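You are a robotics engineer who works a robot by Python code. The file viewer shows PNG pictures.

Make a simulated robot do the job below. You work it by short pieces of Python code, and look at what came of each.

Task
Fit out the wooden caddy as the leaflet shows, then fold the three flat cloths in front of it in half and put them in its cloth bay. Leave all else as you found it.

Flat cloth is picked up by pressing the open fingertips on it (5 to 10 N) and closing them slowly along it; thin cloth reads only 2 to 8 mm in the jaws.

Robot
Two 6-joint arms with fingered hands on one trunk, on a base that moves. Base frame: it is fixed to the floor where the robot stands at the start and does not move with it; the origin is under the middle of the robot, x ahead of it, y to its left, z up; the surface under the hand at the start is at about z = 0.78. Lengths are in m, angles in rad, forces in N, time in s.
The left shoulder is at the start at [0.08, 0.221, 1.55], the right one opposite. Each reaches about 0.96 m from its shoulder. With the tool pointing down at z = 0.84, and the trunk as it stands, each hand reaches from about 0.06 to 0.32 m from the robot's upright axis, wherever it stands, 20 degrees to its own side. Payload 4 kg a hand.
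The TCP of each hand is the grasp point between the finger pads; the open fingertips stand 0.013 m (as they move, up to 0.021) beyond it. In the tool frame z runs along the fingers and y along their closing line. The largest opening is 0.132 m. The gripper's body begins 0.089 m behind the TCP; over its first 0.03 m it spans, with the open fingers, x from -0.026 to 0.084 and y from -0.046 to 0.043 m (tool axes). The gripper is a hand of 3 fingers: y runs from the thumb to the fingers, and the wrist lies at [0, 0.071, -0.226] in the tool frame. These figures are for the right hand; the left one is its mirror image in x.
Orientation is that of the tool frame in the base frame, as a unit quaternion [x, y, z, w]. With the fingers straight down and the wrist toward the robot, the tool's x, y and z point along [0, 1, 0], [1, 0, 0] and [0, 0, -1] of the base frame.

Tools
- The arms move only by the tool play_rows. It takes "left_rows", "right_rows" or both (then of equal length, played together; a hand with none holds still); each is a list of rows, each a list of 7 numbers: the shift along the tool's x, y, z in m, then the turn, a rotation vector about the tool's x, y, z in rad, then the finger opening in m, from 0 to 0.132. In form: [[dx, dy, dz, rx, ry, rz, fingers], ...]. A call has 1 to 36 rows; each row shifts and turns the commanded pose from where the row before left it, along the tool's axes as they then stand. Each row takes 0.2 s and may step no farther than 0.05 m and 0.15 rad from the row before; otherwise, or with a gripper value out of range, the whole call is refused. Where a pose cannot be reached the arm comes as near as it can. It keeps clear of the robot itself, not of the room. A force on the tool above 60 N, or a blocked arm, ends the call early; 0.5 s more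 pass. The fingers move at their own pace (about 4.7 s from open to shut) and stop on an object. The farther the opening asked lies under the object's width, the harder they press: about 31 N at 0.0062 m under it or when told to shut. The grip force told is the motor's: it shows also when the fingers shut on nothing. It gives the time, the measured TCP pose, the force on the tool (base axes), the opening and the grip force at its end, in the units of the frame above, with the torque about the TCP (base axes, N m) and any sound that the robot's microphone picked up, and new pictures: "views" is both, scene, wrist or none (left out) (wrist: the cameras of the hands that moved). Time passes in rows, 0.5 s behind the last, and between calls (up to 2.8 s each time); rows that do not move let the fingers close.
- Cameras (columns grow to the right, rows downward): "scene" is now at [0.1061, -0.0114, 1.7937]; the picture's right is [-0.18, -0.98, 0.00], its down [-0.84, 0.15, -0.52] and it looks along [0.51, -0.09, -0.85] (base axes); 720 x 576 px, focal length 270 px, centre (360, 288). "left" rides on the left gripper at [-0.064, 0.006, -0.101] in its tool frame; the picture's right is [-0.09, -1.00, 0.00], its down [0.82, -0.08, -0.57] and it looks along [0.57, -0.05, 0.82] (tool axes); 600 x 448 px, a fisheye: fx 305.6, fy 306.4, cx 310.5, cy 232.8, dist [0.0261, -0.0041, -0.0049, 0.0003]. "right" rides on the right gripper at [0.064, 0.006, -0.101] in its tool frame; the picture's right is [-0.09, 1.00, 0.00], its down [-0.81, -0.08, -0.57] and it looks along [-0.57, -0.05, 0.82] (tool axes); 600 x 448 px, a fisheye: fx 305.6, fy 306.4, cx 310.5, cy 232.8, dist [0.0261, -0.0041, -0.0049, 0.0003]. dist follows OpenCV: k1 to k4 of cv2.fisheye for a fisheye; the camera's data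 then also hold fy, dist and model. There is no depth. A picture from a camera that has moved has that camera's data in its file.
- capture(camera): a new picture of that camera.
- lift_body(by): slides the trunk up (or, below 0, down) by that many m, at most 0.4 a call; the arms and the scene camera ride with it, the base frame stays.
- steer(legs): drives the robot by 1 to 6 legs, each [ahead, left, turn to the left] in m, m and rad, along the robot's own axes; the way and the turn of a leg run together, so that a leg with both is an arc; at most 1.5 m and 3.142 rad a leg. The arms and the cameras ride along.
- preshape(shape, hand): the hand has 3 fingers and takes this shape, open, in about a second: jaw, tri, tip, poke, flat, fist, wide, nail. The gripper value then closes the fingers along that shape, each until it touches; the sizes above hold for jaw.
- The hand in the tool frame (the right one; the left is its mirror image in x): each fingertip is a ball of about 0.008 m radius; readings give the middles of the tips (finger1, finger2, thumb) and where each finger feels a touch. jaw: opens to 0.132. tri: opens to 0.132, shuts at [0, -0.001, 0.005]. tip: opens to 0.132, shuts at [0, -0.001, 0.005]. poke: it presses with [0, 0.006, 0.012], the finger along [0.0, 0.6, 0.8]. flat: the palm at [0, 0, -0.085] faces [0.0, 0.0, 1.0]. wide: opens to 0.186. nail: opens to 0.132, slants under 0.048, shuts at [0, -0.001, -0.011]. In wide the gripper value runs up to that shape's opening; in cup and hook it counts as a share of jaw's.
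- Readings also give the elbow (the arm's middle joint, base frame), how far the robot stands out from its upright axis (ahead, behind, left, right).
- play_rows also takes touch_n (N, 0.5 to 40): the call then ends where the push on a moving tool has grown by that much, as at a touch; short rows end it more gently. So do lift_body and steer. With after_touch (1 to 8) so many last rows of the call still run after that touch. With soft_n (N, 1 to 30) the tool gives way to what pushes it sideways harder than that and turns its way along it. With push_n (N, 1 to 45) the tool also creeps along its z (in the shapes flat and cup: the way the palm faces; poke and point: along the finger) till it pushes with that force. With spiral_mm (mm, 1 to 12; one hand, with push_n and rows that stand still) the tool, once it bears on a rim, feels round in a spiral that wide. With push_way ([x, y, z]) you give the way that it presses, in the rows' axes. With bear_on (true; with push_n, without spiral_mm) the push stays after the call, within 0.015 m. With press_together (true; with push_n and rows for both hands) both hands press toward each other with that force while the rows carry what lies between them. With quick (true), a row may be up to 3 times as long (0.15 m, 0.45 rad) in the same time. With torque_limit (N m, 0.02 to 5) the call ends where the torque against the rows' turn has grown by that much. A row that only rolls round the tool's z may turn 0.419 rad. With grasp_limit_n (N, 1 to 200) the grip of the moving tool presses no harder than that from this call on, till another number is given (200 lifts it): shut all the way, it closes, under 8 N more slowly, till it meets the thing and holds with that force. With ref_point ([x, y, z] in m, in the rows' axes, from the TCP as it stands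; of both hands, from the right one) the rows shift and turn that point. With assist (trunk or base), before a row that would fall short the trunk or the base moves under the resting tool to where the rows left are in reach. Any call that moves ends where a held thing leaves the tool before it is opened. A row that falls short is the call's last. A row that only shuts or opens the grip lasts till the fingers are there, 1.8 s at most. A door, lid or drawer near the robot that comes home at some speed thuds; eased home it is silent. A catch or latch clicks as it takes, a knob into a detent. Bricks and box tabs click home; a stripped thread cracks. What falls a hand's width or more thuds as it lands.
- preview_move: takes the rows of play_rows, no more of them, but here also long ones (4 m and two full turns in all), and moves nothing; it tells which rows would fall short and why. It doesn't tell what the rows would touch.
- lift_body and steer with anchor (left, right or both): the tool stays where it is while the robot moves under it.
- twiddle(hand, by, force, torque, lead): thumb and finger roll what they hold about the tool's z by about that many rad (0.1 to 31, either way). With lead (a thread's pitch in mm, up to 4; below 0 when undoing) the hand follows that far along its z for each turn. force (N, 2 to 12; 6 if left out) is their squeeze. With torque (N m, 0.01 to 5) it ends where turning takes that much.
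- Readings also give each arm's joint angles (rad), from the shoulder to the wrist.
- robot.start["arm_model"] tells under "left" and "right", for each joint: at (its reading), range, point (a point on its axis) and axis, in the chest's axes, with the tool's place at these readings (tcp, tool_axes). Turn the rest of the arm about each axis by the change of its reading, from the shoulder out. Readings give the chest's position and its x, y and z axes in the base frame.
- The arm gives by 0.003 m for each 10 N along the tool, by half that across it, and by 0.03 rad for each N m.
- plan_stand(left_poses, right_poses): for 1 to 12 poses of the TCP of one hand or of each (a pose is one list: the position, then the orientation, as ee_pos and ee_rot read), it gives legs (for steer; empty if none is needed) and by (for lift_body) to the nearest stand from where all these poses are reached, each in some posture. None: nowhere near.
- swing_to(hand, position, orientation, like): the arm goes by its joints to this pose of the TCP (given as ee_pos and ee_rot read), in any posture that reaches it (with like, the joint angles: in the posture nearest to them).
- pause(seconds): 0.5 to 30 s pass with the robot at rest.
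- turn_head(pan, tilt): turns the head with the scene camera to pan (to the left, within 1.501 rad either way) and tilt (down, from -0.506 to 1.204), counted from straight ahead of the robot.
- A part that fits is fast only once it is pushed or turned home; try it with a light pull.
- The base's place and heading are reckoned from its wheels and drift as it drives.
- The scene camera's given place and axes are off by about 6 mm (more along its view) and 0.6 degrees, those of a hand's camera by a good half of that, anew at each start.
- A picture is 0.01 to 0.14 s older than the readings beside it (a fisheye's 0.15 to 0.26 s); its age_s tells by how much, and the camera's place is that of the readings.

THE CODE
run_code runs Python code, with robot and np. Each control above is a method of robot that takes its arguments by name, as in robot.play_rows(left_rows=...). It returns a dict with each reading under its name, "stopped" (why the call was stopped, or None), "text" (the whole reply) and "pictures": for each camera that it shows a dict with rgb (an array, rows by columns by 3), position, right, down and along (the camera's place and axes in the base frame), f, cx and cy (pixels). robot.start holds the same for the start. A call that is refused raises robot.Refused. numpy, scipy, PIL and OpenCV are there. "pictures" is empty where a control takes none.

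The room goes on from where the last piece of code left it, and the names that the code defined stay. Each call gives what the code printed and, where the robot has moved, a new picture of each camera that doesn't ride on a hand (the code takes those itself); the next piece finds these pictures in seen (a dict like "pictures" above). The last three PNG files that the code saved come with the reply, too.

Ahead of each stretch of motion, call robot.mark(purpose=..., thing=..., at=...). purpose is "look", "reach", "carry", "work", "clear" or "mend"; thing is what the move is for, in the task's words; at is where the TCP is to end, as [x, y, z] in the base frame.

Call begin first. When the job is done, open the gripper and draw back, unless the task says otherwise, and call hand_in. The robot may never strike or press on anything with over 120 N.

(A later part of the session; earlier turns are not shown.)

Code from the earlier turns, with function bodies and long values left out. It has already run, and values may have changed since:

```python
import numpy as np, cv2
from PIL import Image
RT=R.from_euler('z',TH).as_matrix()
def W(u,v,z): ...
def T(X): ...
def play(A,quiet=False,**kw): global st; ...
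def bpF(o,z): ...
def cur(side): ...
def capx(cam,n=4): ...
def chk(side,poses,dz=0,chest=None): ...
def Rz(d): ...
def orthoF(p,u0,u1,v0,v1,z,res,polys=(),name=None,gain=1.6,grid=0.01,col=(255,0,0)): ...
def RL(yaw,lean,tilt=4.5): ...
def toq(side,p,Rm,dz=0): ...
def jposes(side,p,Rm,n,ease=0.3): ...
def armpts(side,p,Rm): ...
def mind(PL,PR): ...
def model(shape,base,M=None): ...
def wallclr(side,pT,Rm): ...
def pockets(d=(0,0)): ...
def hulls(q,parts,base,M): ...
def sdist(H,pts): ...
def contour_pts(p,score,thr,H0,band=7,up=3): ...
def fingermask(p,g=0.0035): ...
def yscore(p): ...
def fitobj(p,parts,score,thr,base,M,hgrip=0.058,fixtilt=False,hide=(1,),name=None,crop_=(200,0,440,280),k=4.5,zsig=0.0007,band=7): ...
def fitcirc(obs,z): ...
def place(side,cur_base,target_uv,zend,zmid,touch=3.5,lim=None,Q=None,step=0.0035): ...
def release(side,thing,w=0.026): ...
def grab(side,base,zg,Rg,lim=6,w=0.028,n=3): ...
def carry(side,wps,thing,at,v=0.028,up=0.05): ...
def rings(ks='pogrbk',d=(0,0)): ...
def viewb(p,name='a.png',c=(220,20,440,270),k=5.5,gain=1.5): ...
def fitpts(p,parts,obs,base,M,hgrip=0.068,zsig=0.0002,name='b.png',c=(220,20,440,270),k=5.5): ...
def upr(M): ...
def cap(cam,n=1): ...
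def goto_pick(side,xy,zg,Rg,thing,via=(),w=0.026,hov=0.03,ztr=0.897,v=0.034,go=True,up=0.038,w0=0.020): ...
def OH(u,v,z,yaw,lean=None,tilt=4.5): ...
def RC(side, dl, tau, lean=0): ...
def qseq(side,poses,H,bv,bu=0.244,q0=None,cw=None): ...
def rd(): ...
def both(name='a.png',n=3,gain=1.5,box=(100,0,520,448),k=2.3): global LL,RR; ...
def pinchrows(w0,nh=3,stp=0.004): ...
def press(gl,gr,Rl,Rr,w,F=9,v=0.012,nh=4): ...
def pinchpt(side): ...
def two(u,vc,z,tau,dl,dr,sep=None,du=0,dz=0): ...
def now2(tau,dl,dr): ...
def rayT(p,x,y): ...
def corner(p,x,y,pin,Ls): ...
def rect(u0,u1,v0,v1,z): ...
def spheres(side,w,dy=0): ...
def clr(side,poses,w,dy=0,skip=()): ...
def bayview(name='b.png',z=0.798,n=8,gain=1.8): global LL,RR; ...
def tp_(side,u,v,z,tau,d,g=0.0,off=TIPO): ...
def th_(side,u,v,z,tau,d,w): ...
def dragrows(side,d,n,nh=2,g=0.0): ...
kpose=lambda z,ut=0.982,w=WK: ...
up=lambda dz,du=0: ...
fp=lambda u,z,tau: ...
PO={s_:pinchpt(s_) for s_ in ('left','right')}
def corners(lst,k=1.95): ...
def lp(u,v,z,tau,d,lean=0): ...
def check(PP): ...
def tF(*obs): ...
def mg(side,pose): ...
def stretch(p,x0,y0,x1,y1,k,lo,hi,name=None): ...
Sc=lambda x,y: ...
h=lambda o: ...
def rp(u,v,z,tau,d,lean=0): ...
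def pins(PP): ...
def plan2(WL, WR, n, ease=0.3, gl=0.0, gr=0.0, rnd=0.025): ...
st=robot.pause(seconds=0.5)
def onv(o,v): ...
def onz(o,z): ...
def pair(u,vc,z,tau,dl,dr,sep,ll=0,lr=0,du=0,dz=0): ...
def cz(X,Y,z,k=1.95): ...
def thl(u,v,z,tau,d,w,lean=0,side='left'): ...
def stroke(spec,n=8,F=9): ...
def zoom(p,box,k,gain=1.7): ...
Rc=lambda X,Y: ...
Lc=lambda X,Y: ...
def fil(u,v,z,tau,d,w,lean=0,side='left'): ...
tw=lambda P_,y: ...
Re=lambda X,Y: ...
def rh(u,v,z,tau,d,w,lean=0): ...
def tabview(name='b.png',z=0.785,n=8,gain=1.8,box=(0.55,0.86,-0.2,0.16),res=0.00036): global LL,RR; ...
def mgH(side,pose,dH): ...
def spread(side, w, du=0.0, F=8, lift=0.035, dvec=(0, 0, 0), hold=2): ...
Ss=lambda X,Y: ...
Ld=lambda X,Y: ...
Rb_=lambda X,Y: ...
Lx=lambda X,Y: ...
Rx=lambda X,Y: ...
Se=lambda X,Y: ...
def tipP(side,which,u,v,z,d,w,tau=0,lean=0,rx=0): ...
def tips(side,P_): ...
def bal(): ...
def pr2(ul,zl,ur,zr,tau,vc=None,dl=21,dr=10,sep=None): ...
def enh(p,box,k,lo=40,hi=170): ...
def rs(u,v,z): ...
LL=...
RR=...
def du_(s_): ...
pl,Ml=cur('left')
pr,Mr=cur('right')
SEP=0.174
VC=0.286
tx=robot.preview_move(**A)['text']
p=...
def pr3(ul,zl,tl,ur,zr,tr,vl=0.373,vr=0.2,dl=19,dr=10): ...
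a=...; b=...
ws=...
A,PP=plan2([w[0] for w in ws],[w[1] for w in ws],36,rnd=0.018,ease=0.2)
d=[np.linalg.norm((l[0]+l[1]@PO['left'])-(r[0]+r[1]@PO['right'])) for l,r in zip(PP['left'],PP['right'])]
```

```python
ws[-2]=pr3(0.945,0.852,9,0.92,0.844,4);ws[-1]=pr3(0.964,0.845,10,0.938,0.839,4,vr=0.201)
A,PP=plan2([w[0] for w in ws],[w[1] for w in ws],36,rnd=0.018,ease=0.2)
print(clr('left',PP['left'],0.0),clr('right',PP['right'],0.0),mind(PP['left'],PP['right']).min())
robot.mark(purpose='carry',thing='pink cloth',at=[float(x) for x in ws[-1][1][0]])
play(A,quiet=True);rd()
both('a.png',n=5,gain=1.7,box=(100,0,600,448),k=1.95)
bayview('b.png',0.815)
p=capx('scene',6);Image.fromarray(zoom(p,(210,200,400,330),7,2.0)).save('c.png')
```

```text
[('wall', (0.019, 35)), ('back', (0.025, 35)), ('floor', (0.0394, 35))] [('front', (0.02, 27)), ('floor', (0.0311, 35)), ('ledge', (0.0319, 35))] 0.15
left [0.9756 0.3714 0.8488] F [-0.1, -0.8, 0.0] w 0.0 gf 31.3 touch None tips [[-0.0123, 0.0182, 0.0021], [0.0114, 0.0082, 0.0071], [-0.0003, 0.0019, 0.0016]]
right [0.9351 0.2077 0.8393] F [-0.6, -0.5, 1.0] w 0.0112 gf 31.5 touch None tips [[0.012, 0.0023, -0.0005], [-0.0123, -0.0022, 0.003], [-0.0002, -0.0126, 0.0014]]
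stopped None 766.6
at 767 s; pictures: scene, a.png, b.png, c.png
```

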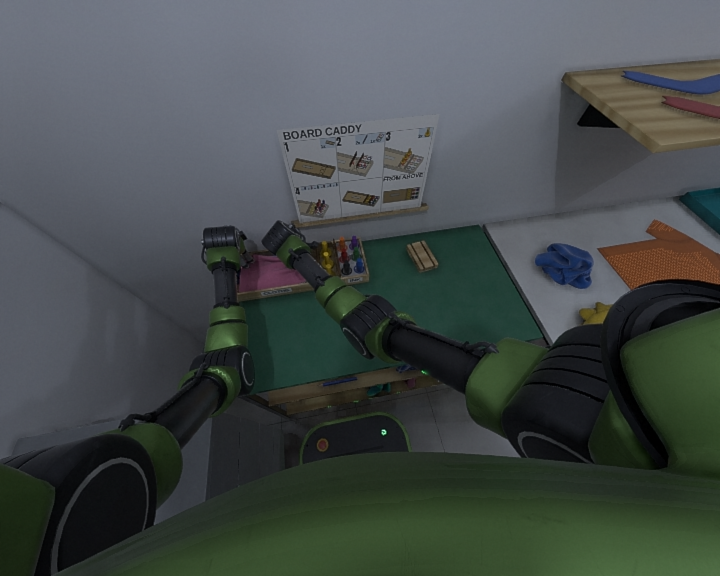

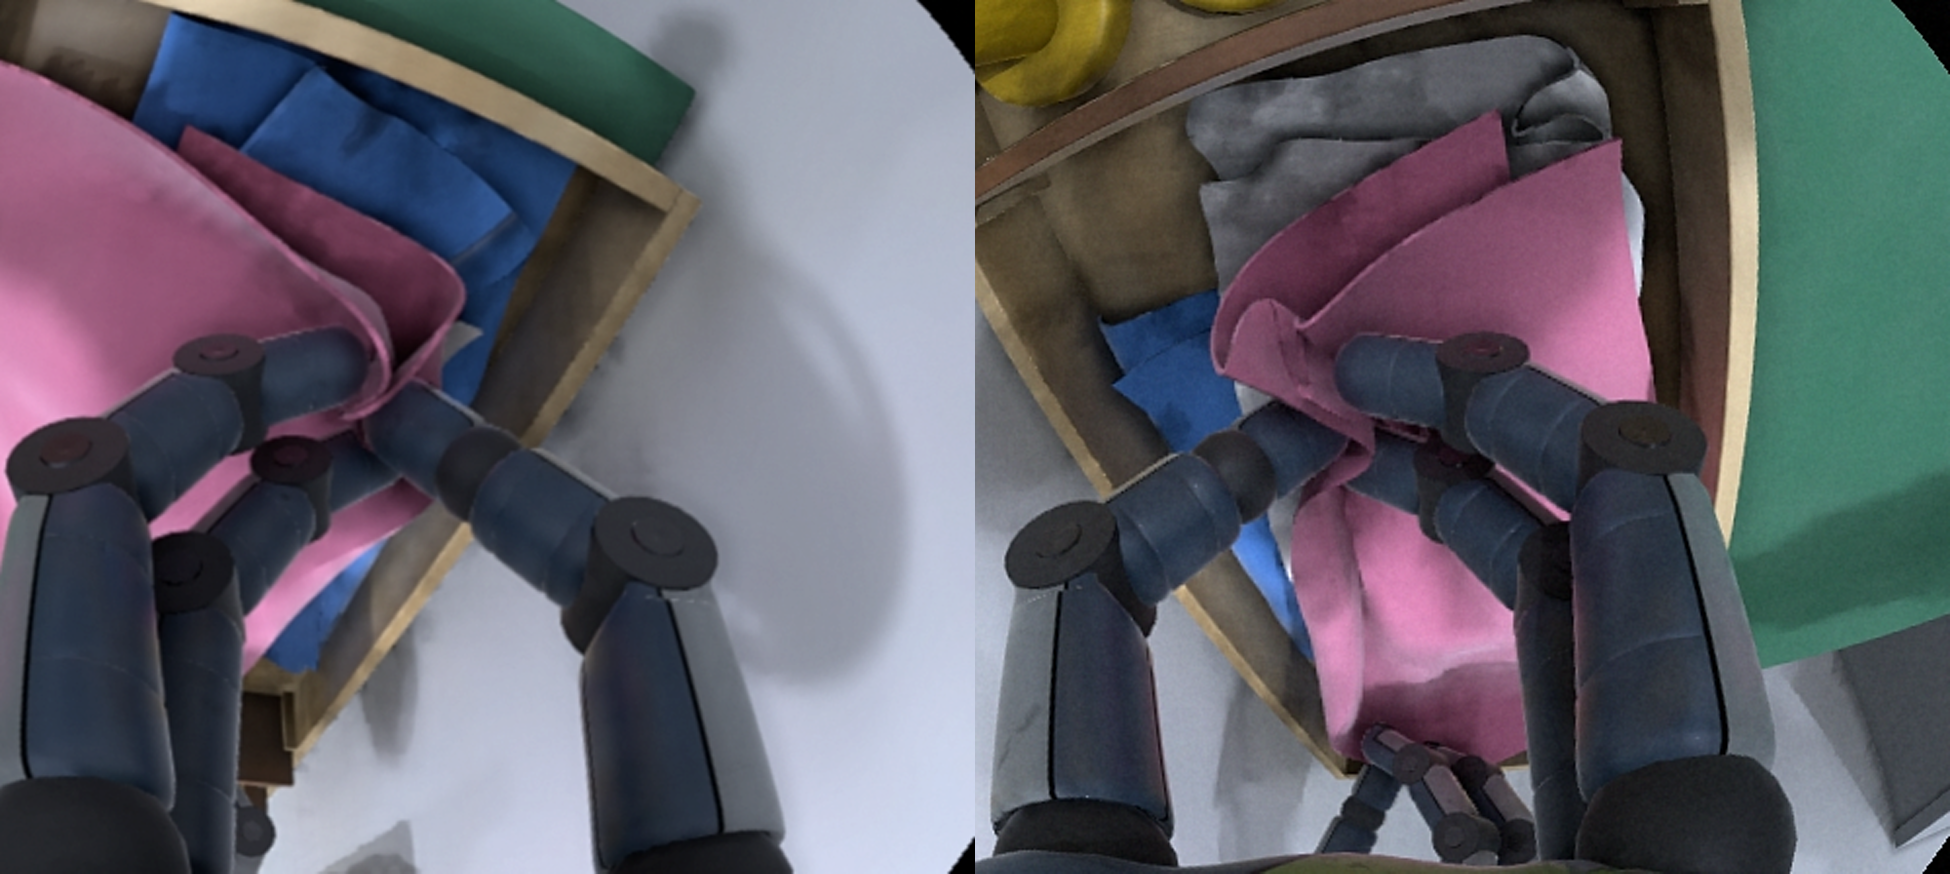

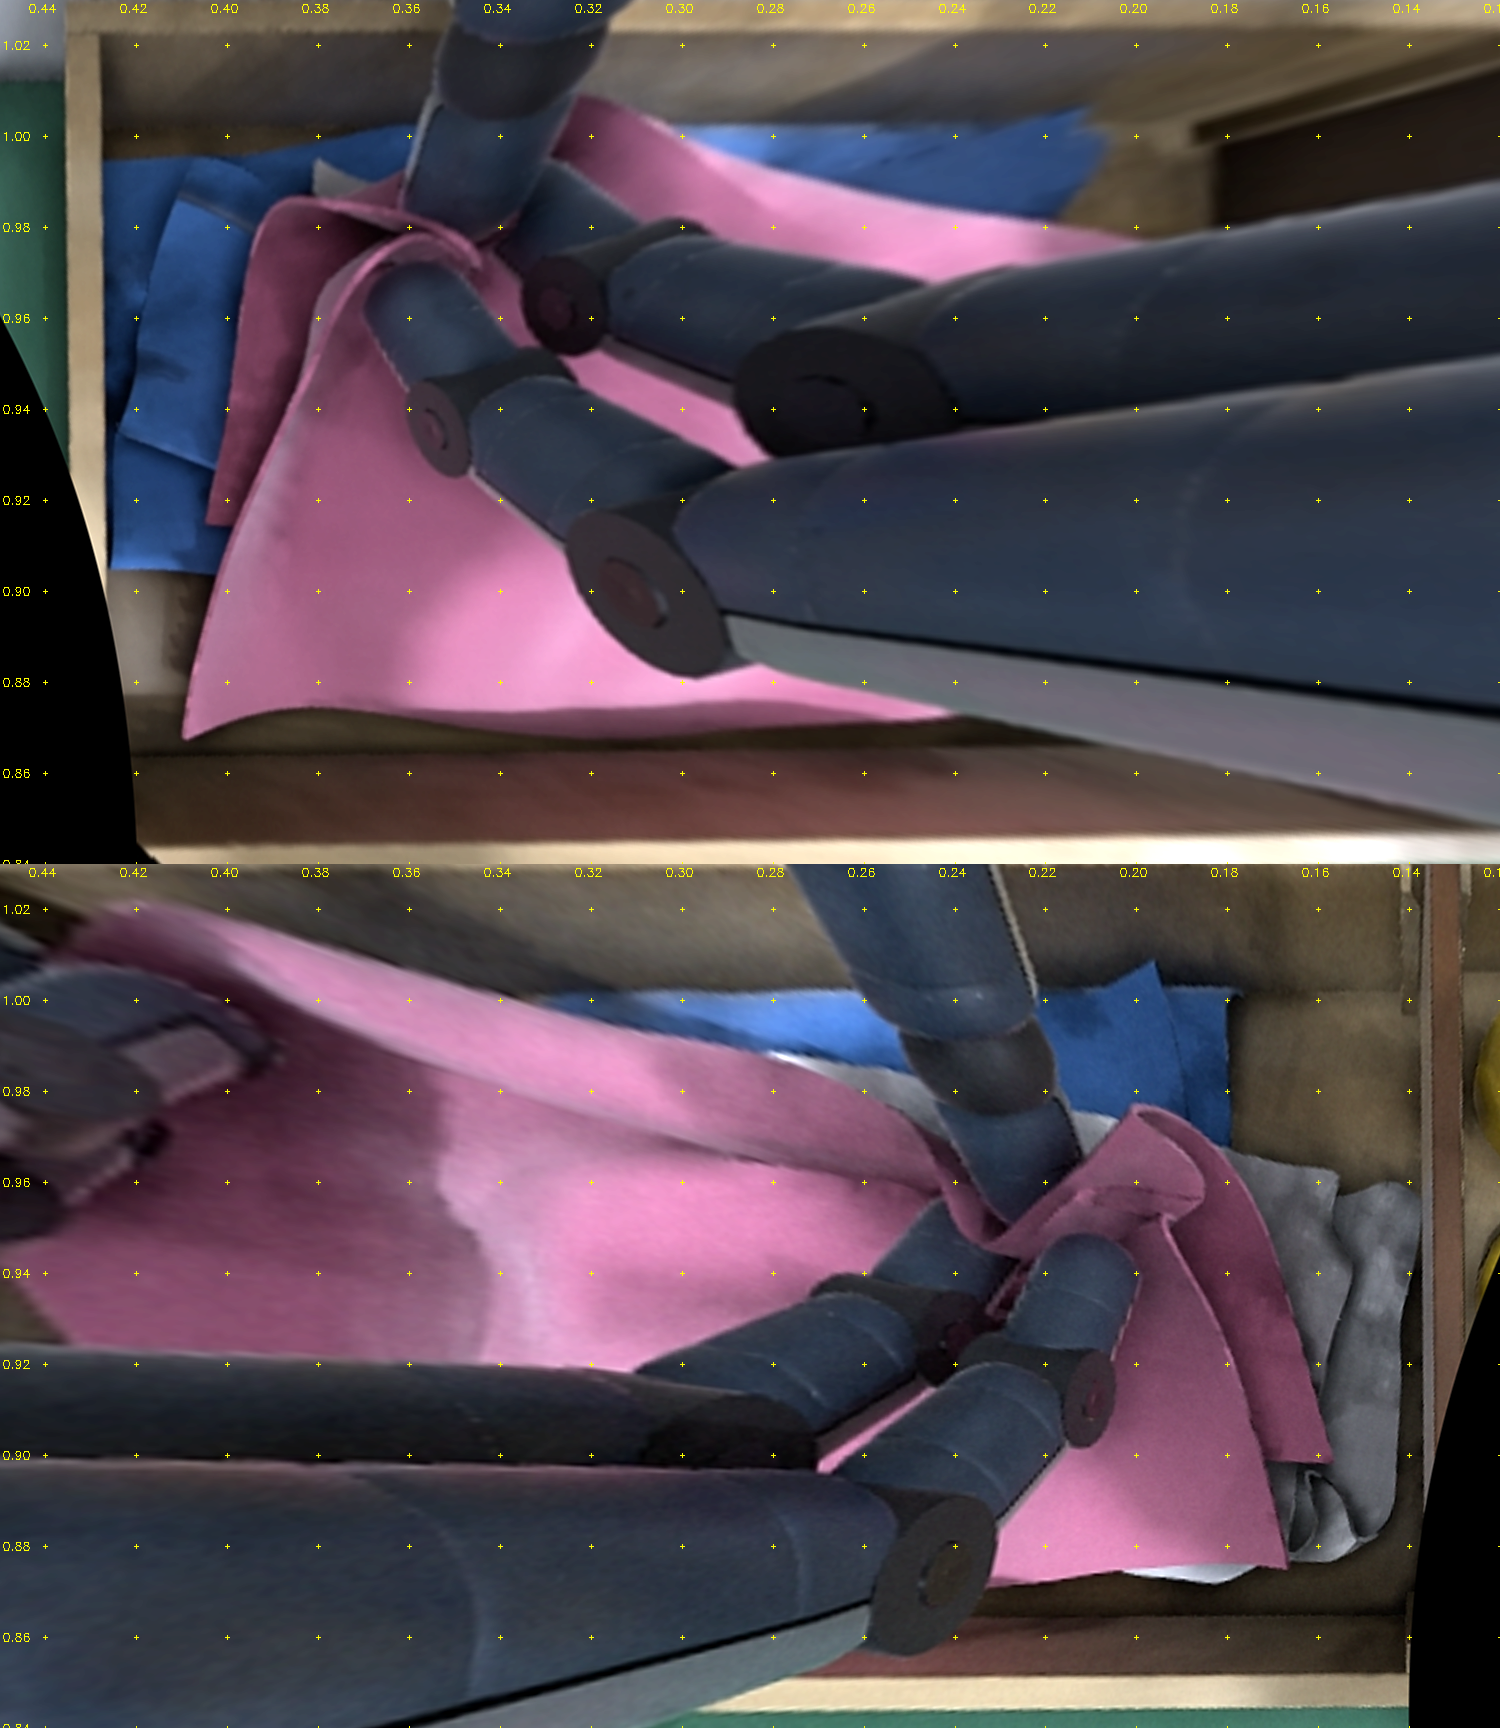

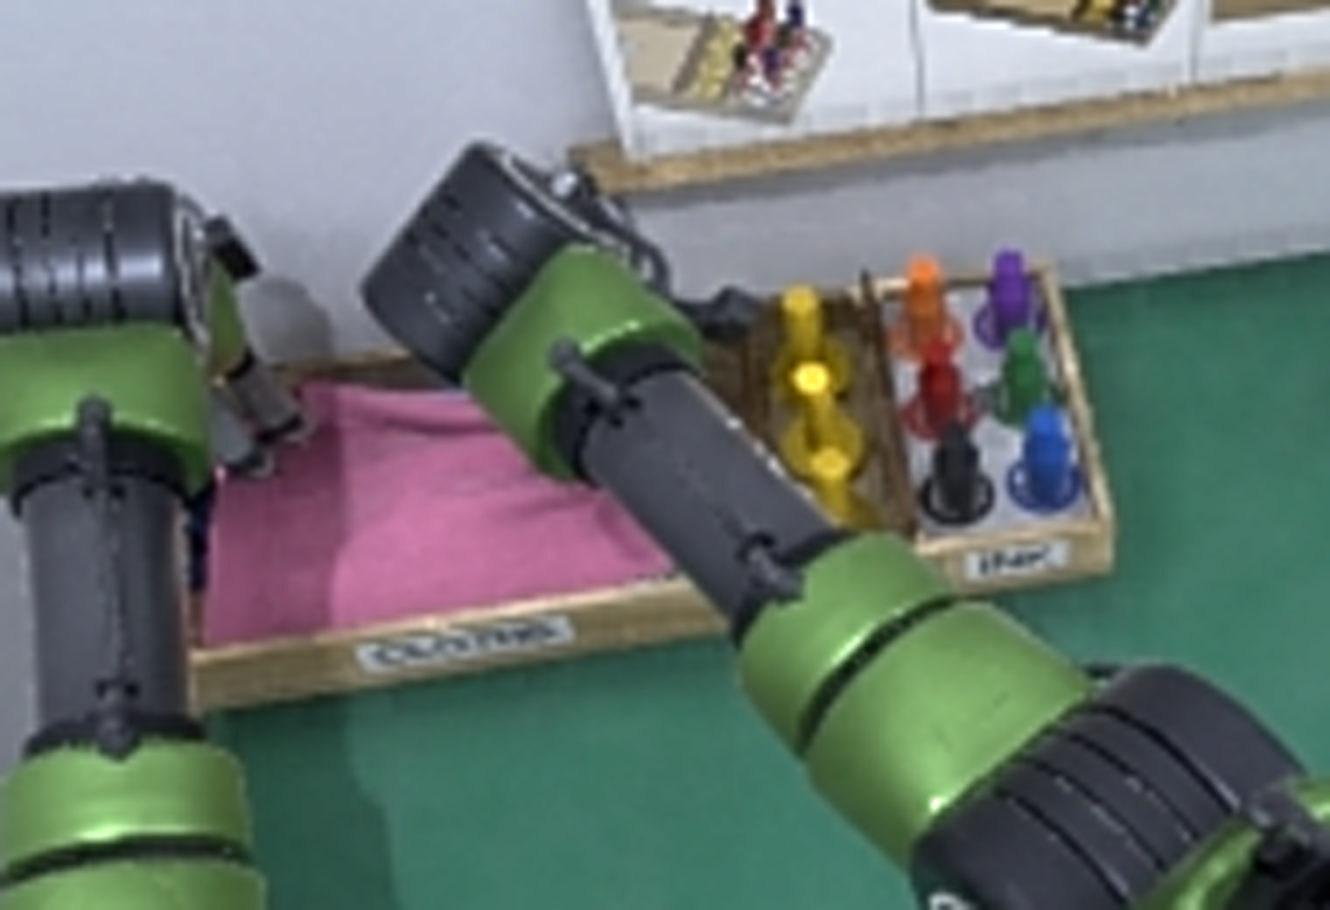

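```python
ws1=[pr3(0.955,0.885,10,0.93,0.87,5),pr3(0.925,0.938,10,0.912,0.91,6),pr3(0.80,0.94,8,0.795,0.912,6),pr3(0.79,0.912,5,0.785,0.885,4)]
ws2=[pr3(0.85,0.892,4,0.84,0.872,3),pr3(0.90,0.864,2,0.892,0.855,2),pr3(0.934,0.842,0,0.929,0.838,1,vr=0.201)]
ws=ws1+ws2
A,PP=plan2([w[0] for w in ws],[w[1] for w in ws],36,rnd=0.02,ease=0.2);check(PP)
d=[np.linalg.norm((l[0]+l[1]@PO['left'])-(r[0]+r[1]@PO['right'])) for l,r in zip(PP['left'],PP['right'])];print(np.round(d,3))
print(clr('left',PP['left'],0.0),clr('right',PP['right'],0.0))
tx=robot.preview_move(**A)['text'];print(tx[:40])
if tx.startswith('every') and max(d)<0.185 and mind(PP['left'],PP['right']).min()>=0.14:
    robot.mark(purpose='mend',thing='pink cloth',at=[float(x) for x in ws[-1][1][0]])
    play(A,quiet=True);rd()
    both('a.png',n=5,gain=1.7,box=(100,0,600,448),k=1.95)
    bayview('b.png',0.815)
```

```text
left [0.21 0.21 0.2  0.2  0.19 0.18 0.17 0.17 0.16 0.15 0.15 0.14 0.14 0.13 0.13 0.13 0.12 0.12 0.11 0.11 0.11 0.11 0.12 0.12 0.13 0.13 0.14 0.14 0.15 0.15 0.16 0.16 0.17
 0.17 0.17 0.17] dq 0.07 [ 0.05  0.5   0.    1.28 -0.15 -1.08 -2.83]
right [0.7  0.72 0.75 0.74 0.72 0.71 0.7  0.68 0.67 0.66 0.66 0.66 0.66 0.66 0.66 0.65 0.62 0.6  0.59 0.59 0.6  0.61 0.63 0.66 0.68 0.7  0.7  0.7  0.7  0.7  0.71 0.72 0.72
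 0.73 0.71 0.69] dq 0.07 [-0.55  0.71  0.    0.89 -0.49 -1.05 -2.26]
arms [0.15 0.15 0.15 0.15 0.15 0.15 0.15 0.15 0.15 0.15 0.15 0.15 0.15 0.15 0.15 0.15 0.15 0.15 0.15 0.15 0.15 0.15 0.15 0.15 0.15 0.15 0.15 0.15 0.15 0.15 0.15 0.15 0.15
 0.15 0.15 0.15]
[0.175 0.175 0.175 0.175 0.175 0.175 0.175 0.175 0.175 0.176 0.176 0.176 0.176 0.176 0.175 0.175 0.175 0.175 0.175 0.175 0.175 0.175 0.175 0.175 0.175 0.174 0.174 0.174
 0.174 0.173 0.173 0.173 0.173 0.172 0.172 0.172]
[('wall', (0.0198, 0)), ('back', (0.027, 0)), ('floor', (0.0364, 35))] [('front', (0.0203, 28)), ('floor', (0.0308, 35)), ('ledge', (0.0313, 0))]
every row is in reach
left fingertips at
left [0.9458 0.3704 0.8441] F [-0.2, -1.6, 0.4] w 0.0 gf 30.5 touch None tips [[-0.0123, 0.0182, 0.0021], [0.0114, 0.0082, 0.0071], [-0.0003, 0.0019, 0.0016]]
right [0.9254 0.208  0.8391] F [-0.3, -0.5, 0.8] w 0.011 gf 31.1 touch None tips [[0.012, 0.0023, -0.0005], [-0.0126, -0.0022, 0.0037], [-0.0002, -0.0126, 0.0014]]
stopped None 774.3
at 774 s; pictures: scene, a.png, b.png
```

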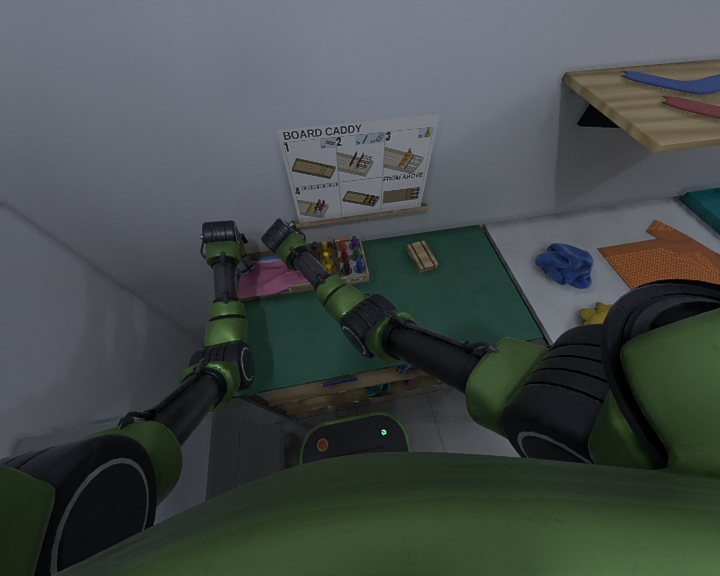

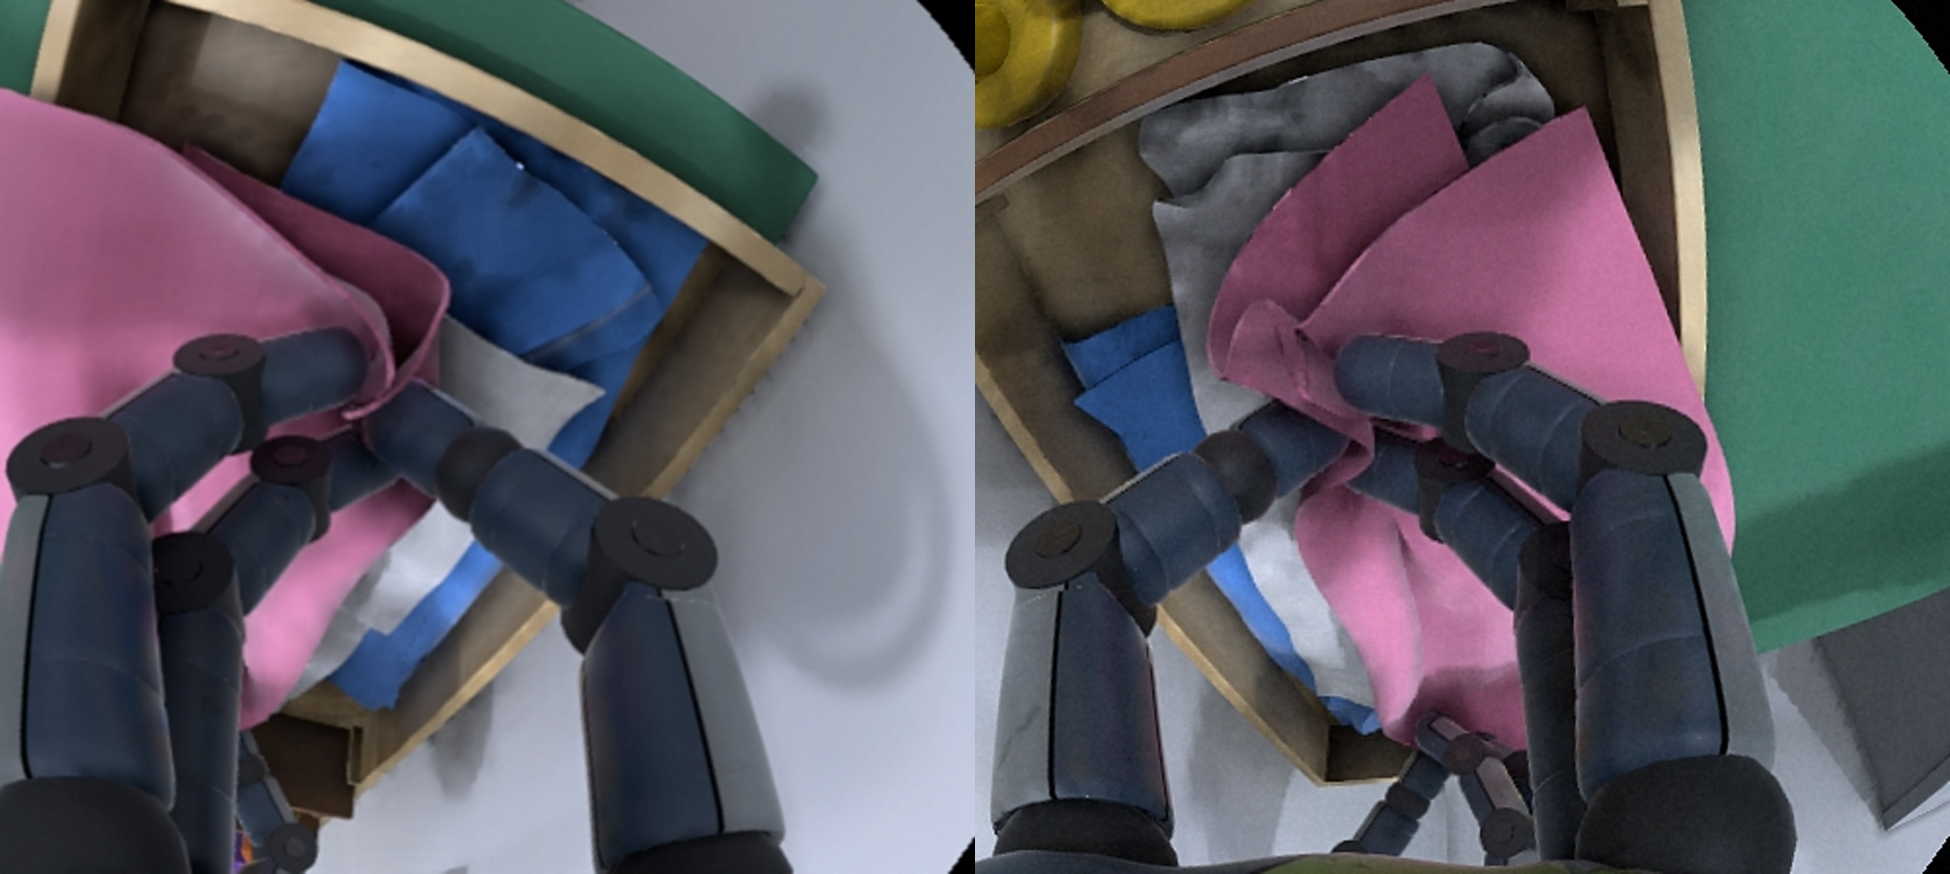

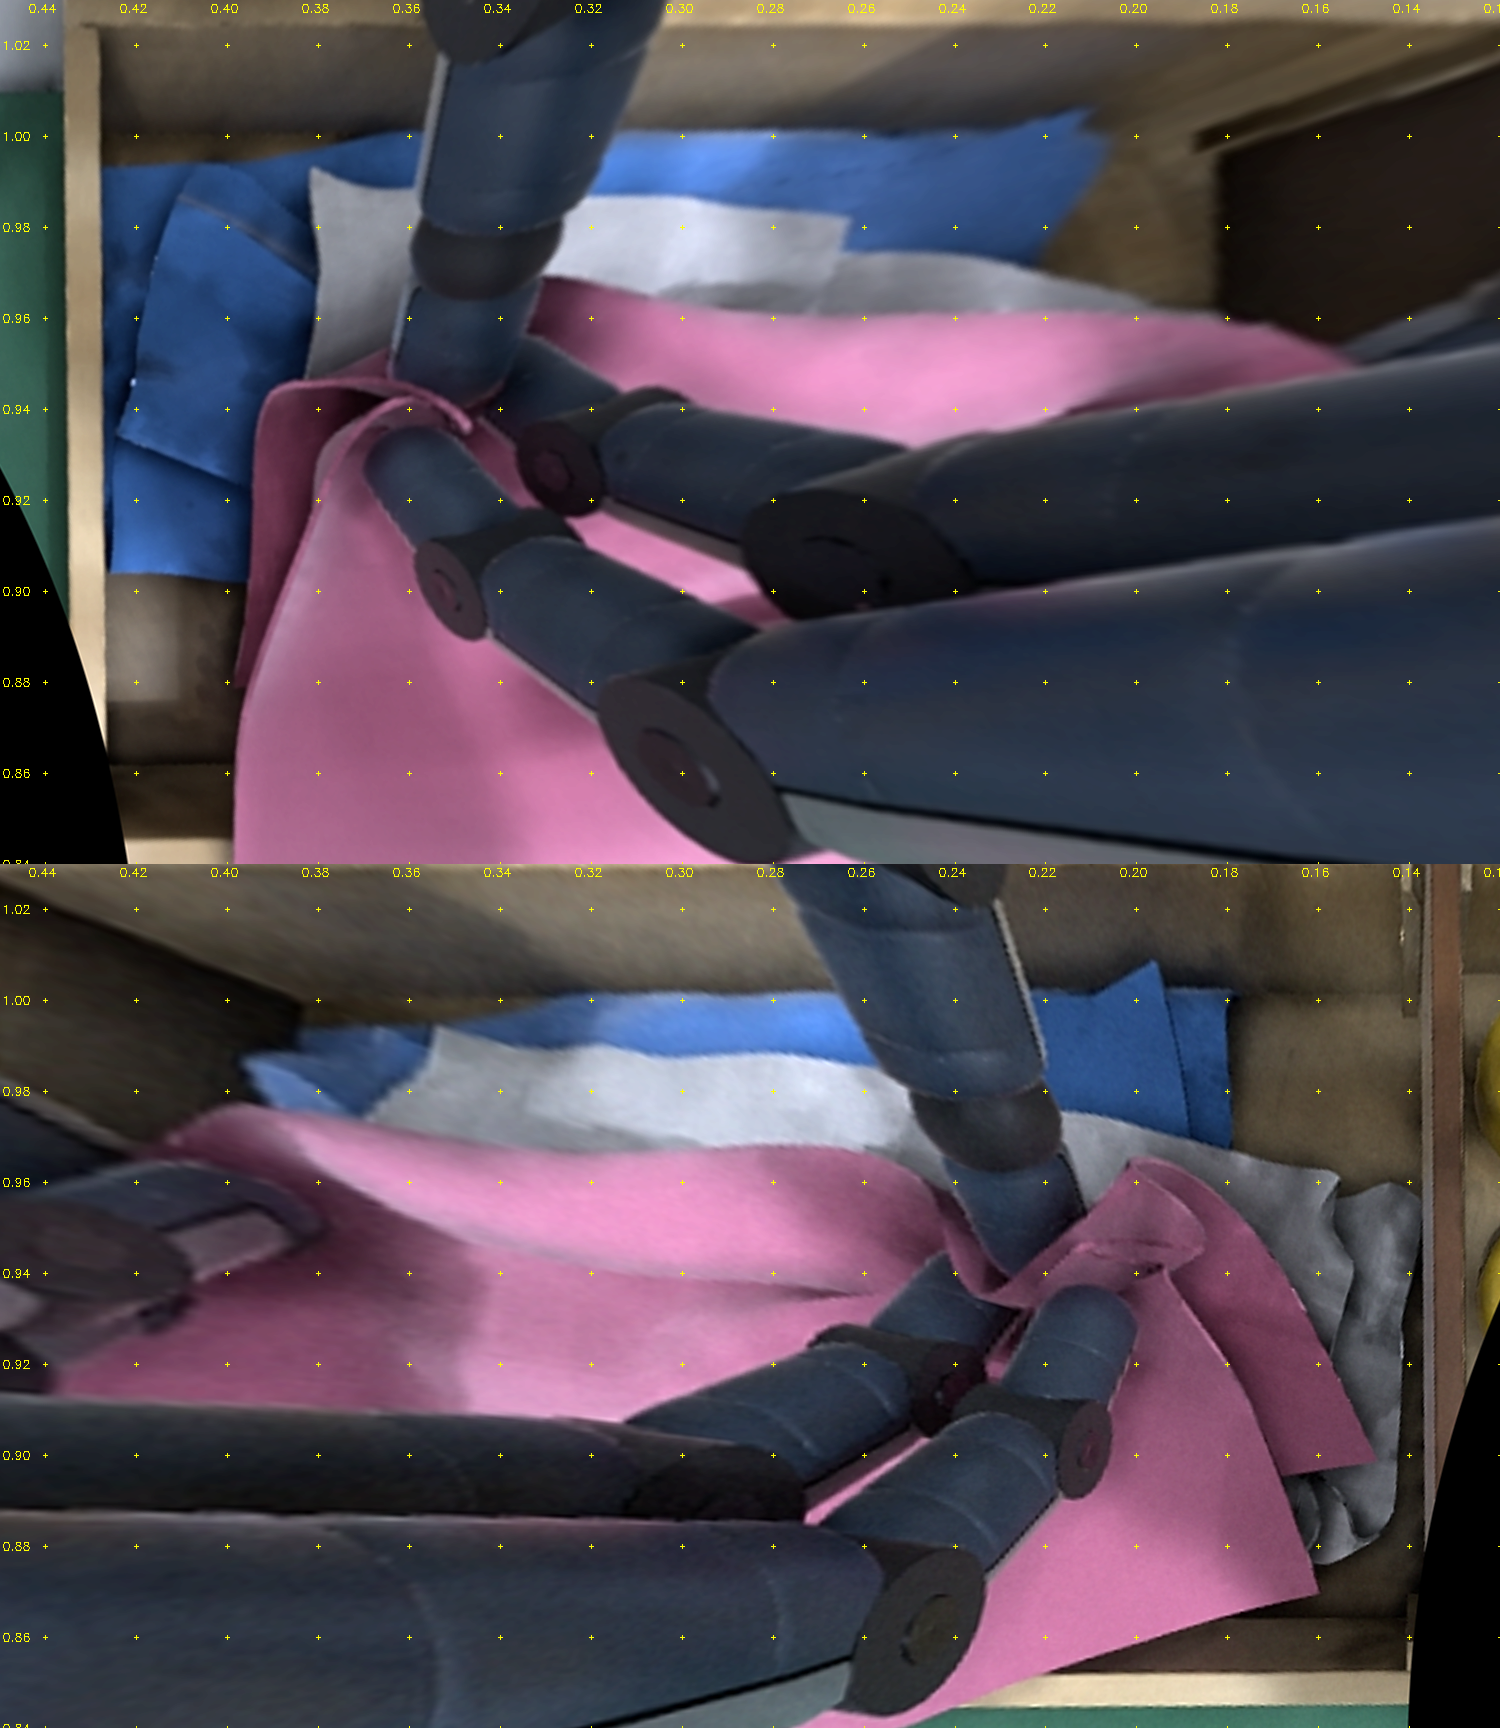

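```python
pl,Ml=cur('left');pr,Mr=cur('right')
el=(pl+RT@np.array([0.010,0.002,0.001]),Ml,0);er=(pr+RT@np.array([0.014,0,0.002]),Mr,0)
A,PP=plan2([el],[er],5,gl=0.042,gr=0.06);check(PP)
cl,cr=clr('left',PP['left'],0.05),clr('right',PP['right'],0.07);print(cl,cr)
if min(cl[0][1][0],cr[0][1][0])>0.004:
    robot.mark(purpose='clear',thing='pink cloth',at=[float(x) for x in er[0]])
    play(A,quiet=True);rd()
    both('a.png',n=5,gain=1.7,box=(100,0,600,448),k=1.95)
    bayview('b.png',0.82)
```

```text
left [0.18 0.18 0.18 0.18 0.18] dq 0.01 [ 0.05  0.53  0.    1.23 -0.16 -1.07 -2.83]
right [0.68 0.66 0.64 0.61 0.6 ] dq 0.02 [-0.54  0.76  0.    0.8  -0.5  -1.01 -2.25]
arms [0.15 0.15 0.15 0.15 0.15]
[('wall', (0.0158, 4)), ('back', (0.0193, 4)), ('left', (0.0358, 4))] [('front', (0.0139, 0)), ('back', (0.0219, 4)), ('ledge', (0.0237, 4))]
left [0.9563 0.3716 0.8451] F [0.1, -1.3, 0.3] w 0.0427 gf 0.0 touch None tips [[-0.0114, 0.0294, 0.0052], [0.0124, 0.0293, 0.0051], [-0.0002, -0.0299, 0.0046]]
right [0.9393 0.2076 0.8405] F [-0.4, -0.5, 1.0] w 0.0598 gf 0.1 touch None tips [[0.0124, 0.0376, 0.0052], [-0.0124, 0.0384, 0.0051], [0.0002, -0.0394, 0.0036]]
stopped None 776.0
at 776 s; pictures: scene, a.png, b.png
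```

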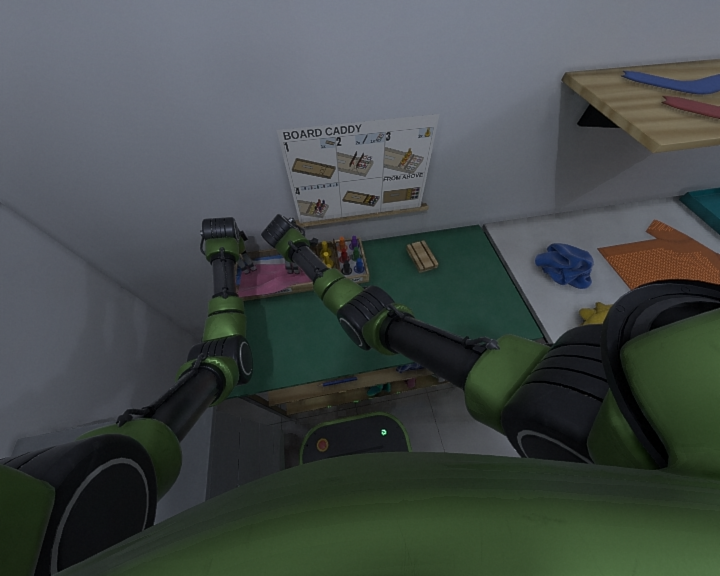

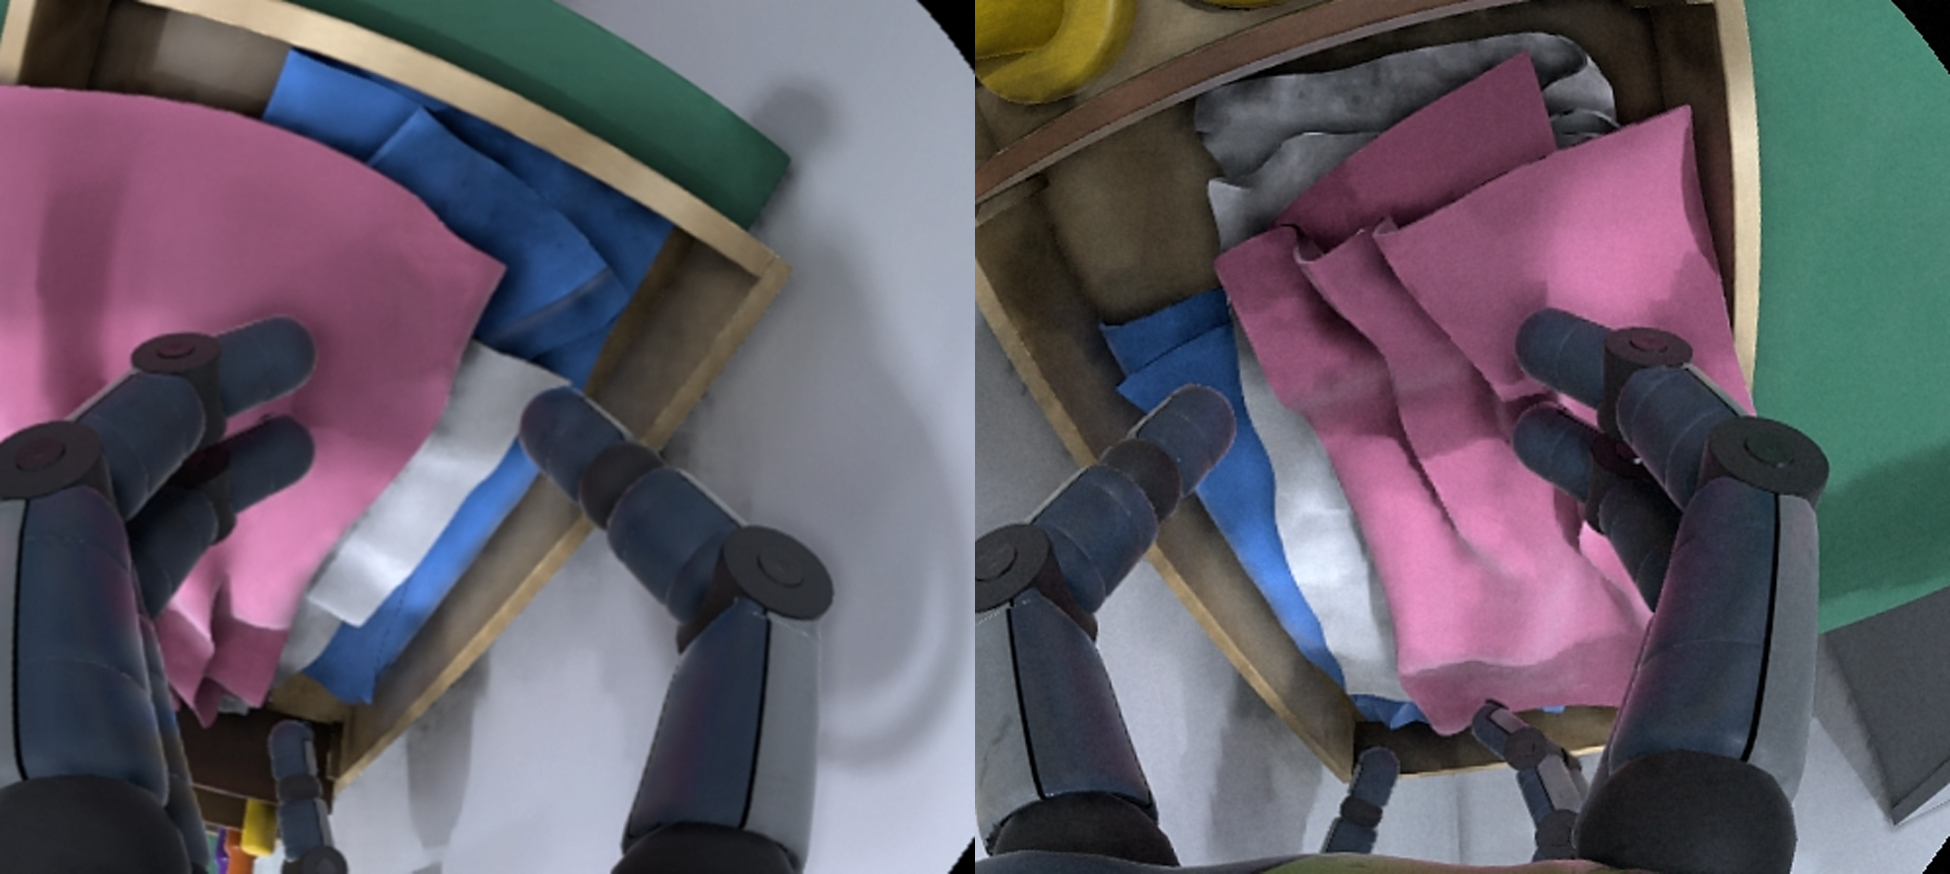

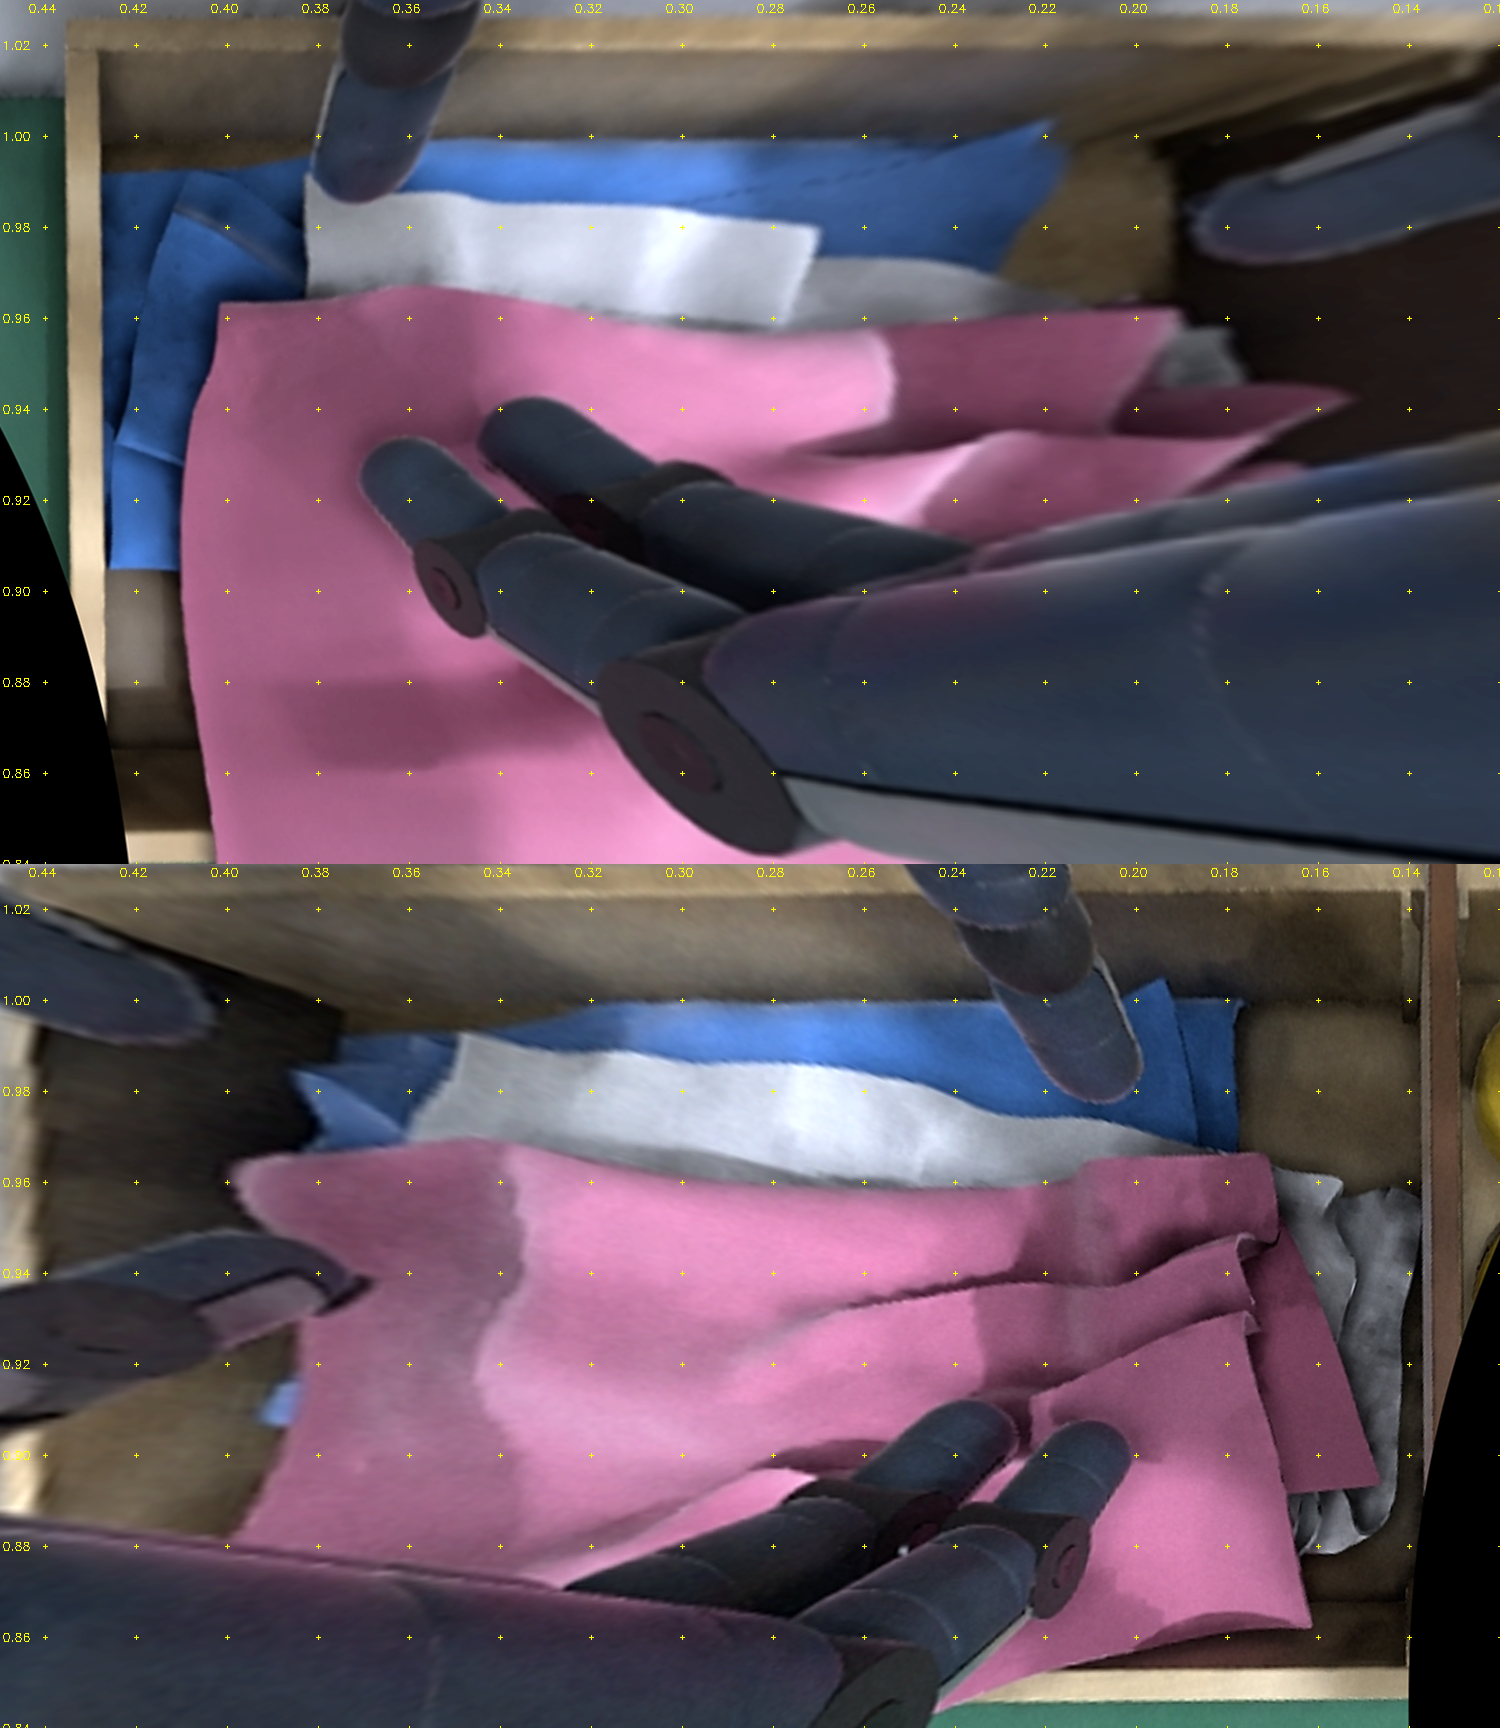

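```python
for nm,a,b in (('fold L end',(338.5,376),(358.5,135.5)),('pleat tip',(266,129),(205,372)),('fold R end',(223,135),(236,362))):
    print(nm,tF((RR,)+a,(LL,)+b))
p=capx('scene',8);Image.fromarray(orthoF(p,0.78,1.05,0.10,0.46,0.826,0.00025,gain=2.2,grid=0.02)).save('c.png')
Image.fromarray(orthoF(LL,0.78,1.03,0.2,0.45,0.828,0.00025,gain=1.6,grid=0.02)).save('b.png')
w_=0.012
def sl(u,v,z,t): return (W(u,v,z),RC('left',19,t,1),w_)
def sr(u,v,z,t): return (W(u,v,z),RC('right',10,t,1),w_)
for P_ in (sl(0.908,0.366,0.833,2),sl(0.968,0.366,0.833,5)): print(tips('left',P_),clr('left',[P_[:2]],w_),chk('left',[P_[:2]])[0])
for P_ in (sr(0.93,0.205,0.832,5),sr(0.966,0.205,0.832,10)): print(tips('right',P_),clr('right',[P_[:2]],w_),chk('right',[P_[:2]])[0])
```

```text
fold L end (array([0.964, 0.401, 0.818]), [0.0005, 0.0005], 1.326)
pleat tip (array([0.944, 0.173, 0.828]), [0.0019, 0.0019], 1.267)
fold R end (array([0.968, 0.175, 0.811]), [0.0012, 0.0012], 1.275)
[[0.8906, 0.3725, 0.8272], [0.8984, 0.3499, 0.8279], [0.9223, 0.3708, 0.8295]] [('front', (0.017, 0)), ('floor', (0.0252, 0)), ('table', (0.0377, 0))] [0.18]
[[0.9509, 0.3725, 0.8263], [0.9587, 0.3499, 0.8274], [0.9825, 0.3708, 0.8303]] [('wall', (0.018, 0)), ('back', (0.0185, 0)), ('floor', (0.0242, 0))] [0.22]
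[[0.9142, 0.1958, 0.8254], [0.9183, 0.2194, 0.8262], [0.9451, 0.2025, 0.8293]] [('floor', (0.0233, 0)), ('front', (0.0334, 0)), ('table', (0.0358, 0))] [0.67]
[[0.9508, 0.1958, 0.824], [0.9548, 0.2194, 0.8252], [0.9813, 0.2025, 0.8306]] [('ledge', (0.014, 0)), ('back', (0.0206, 0)), ('floor', (0.0219, 0))] [0.51]
at 776 s; pictures: c.png, b.png
```

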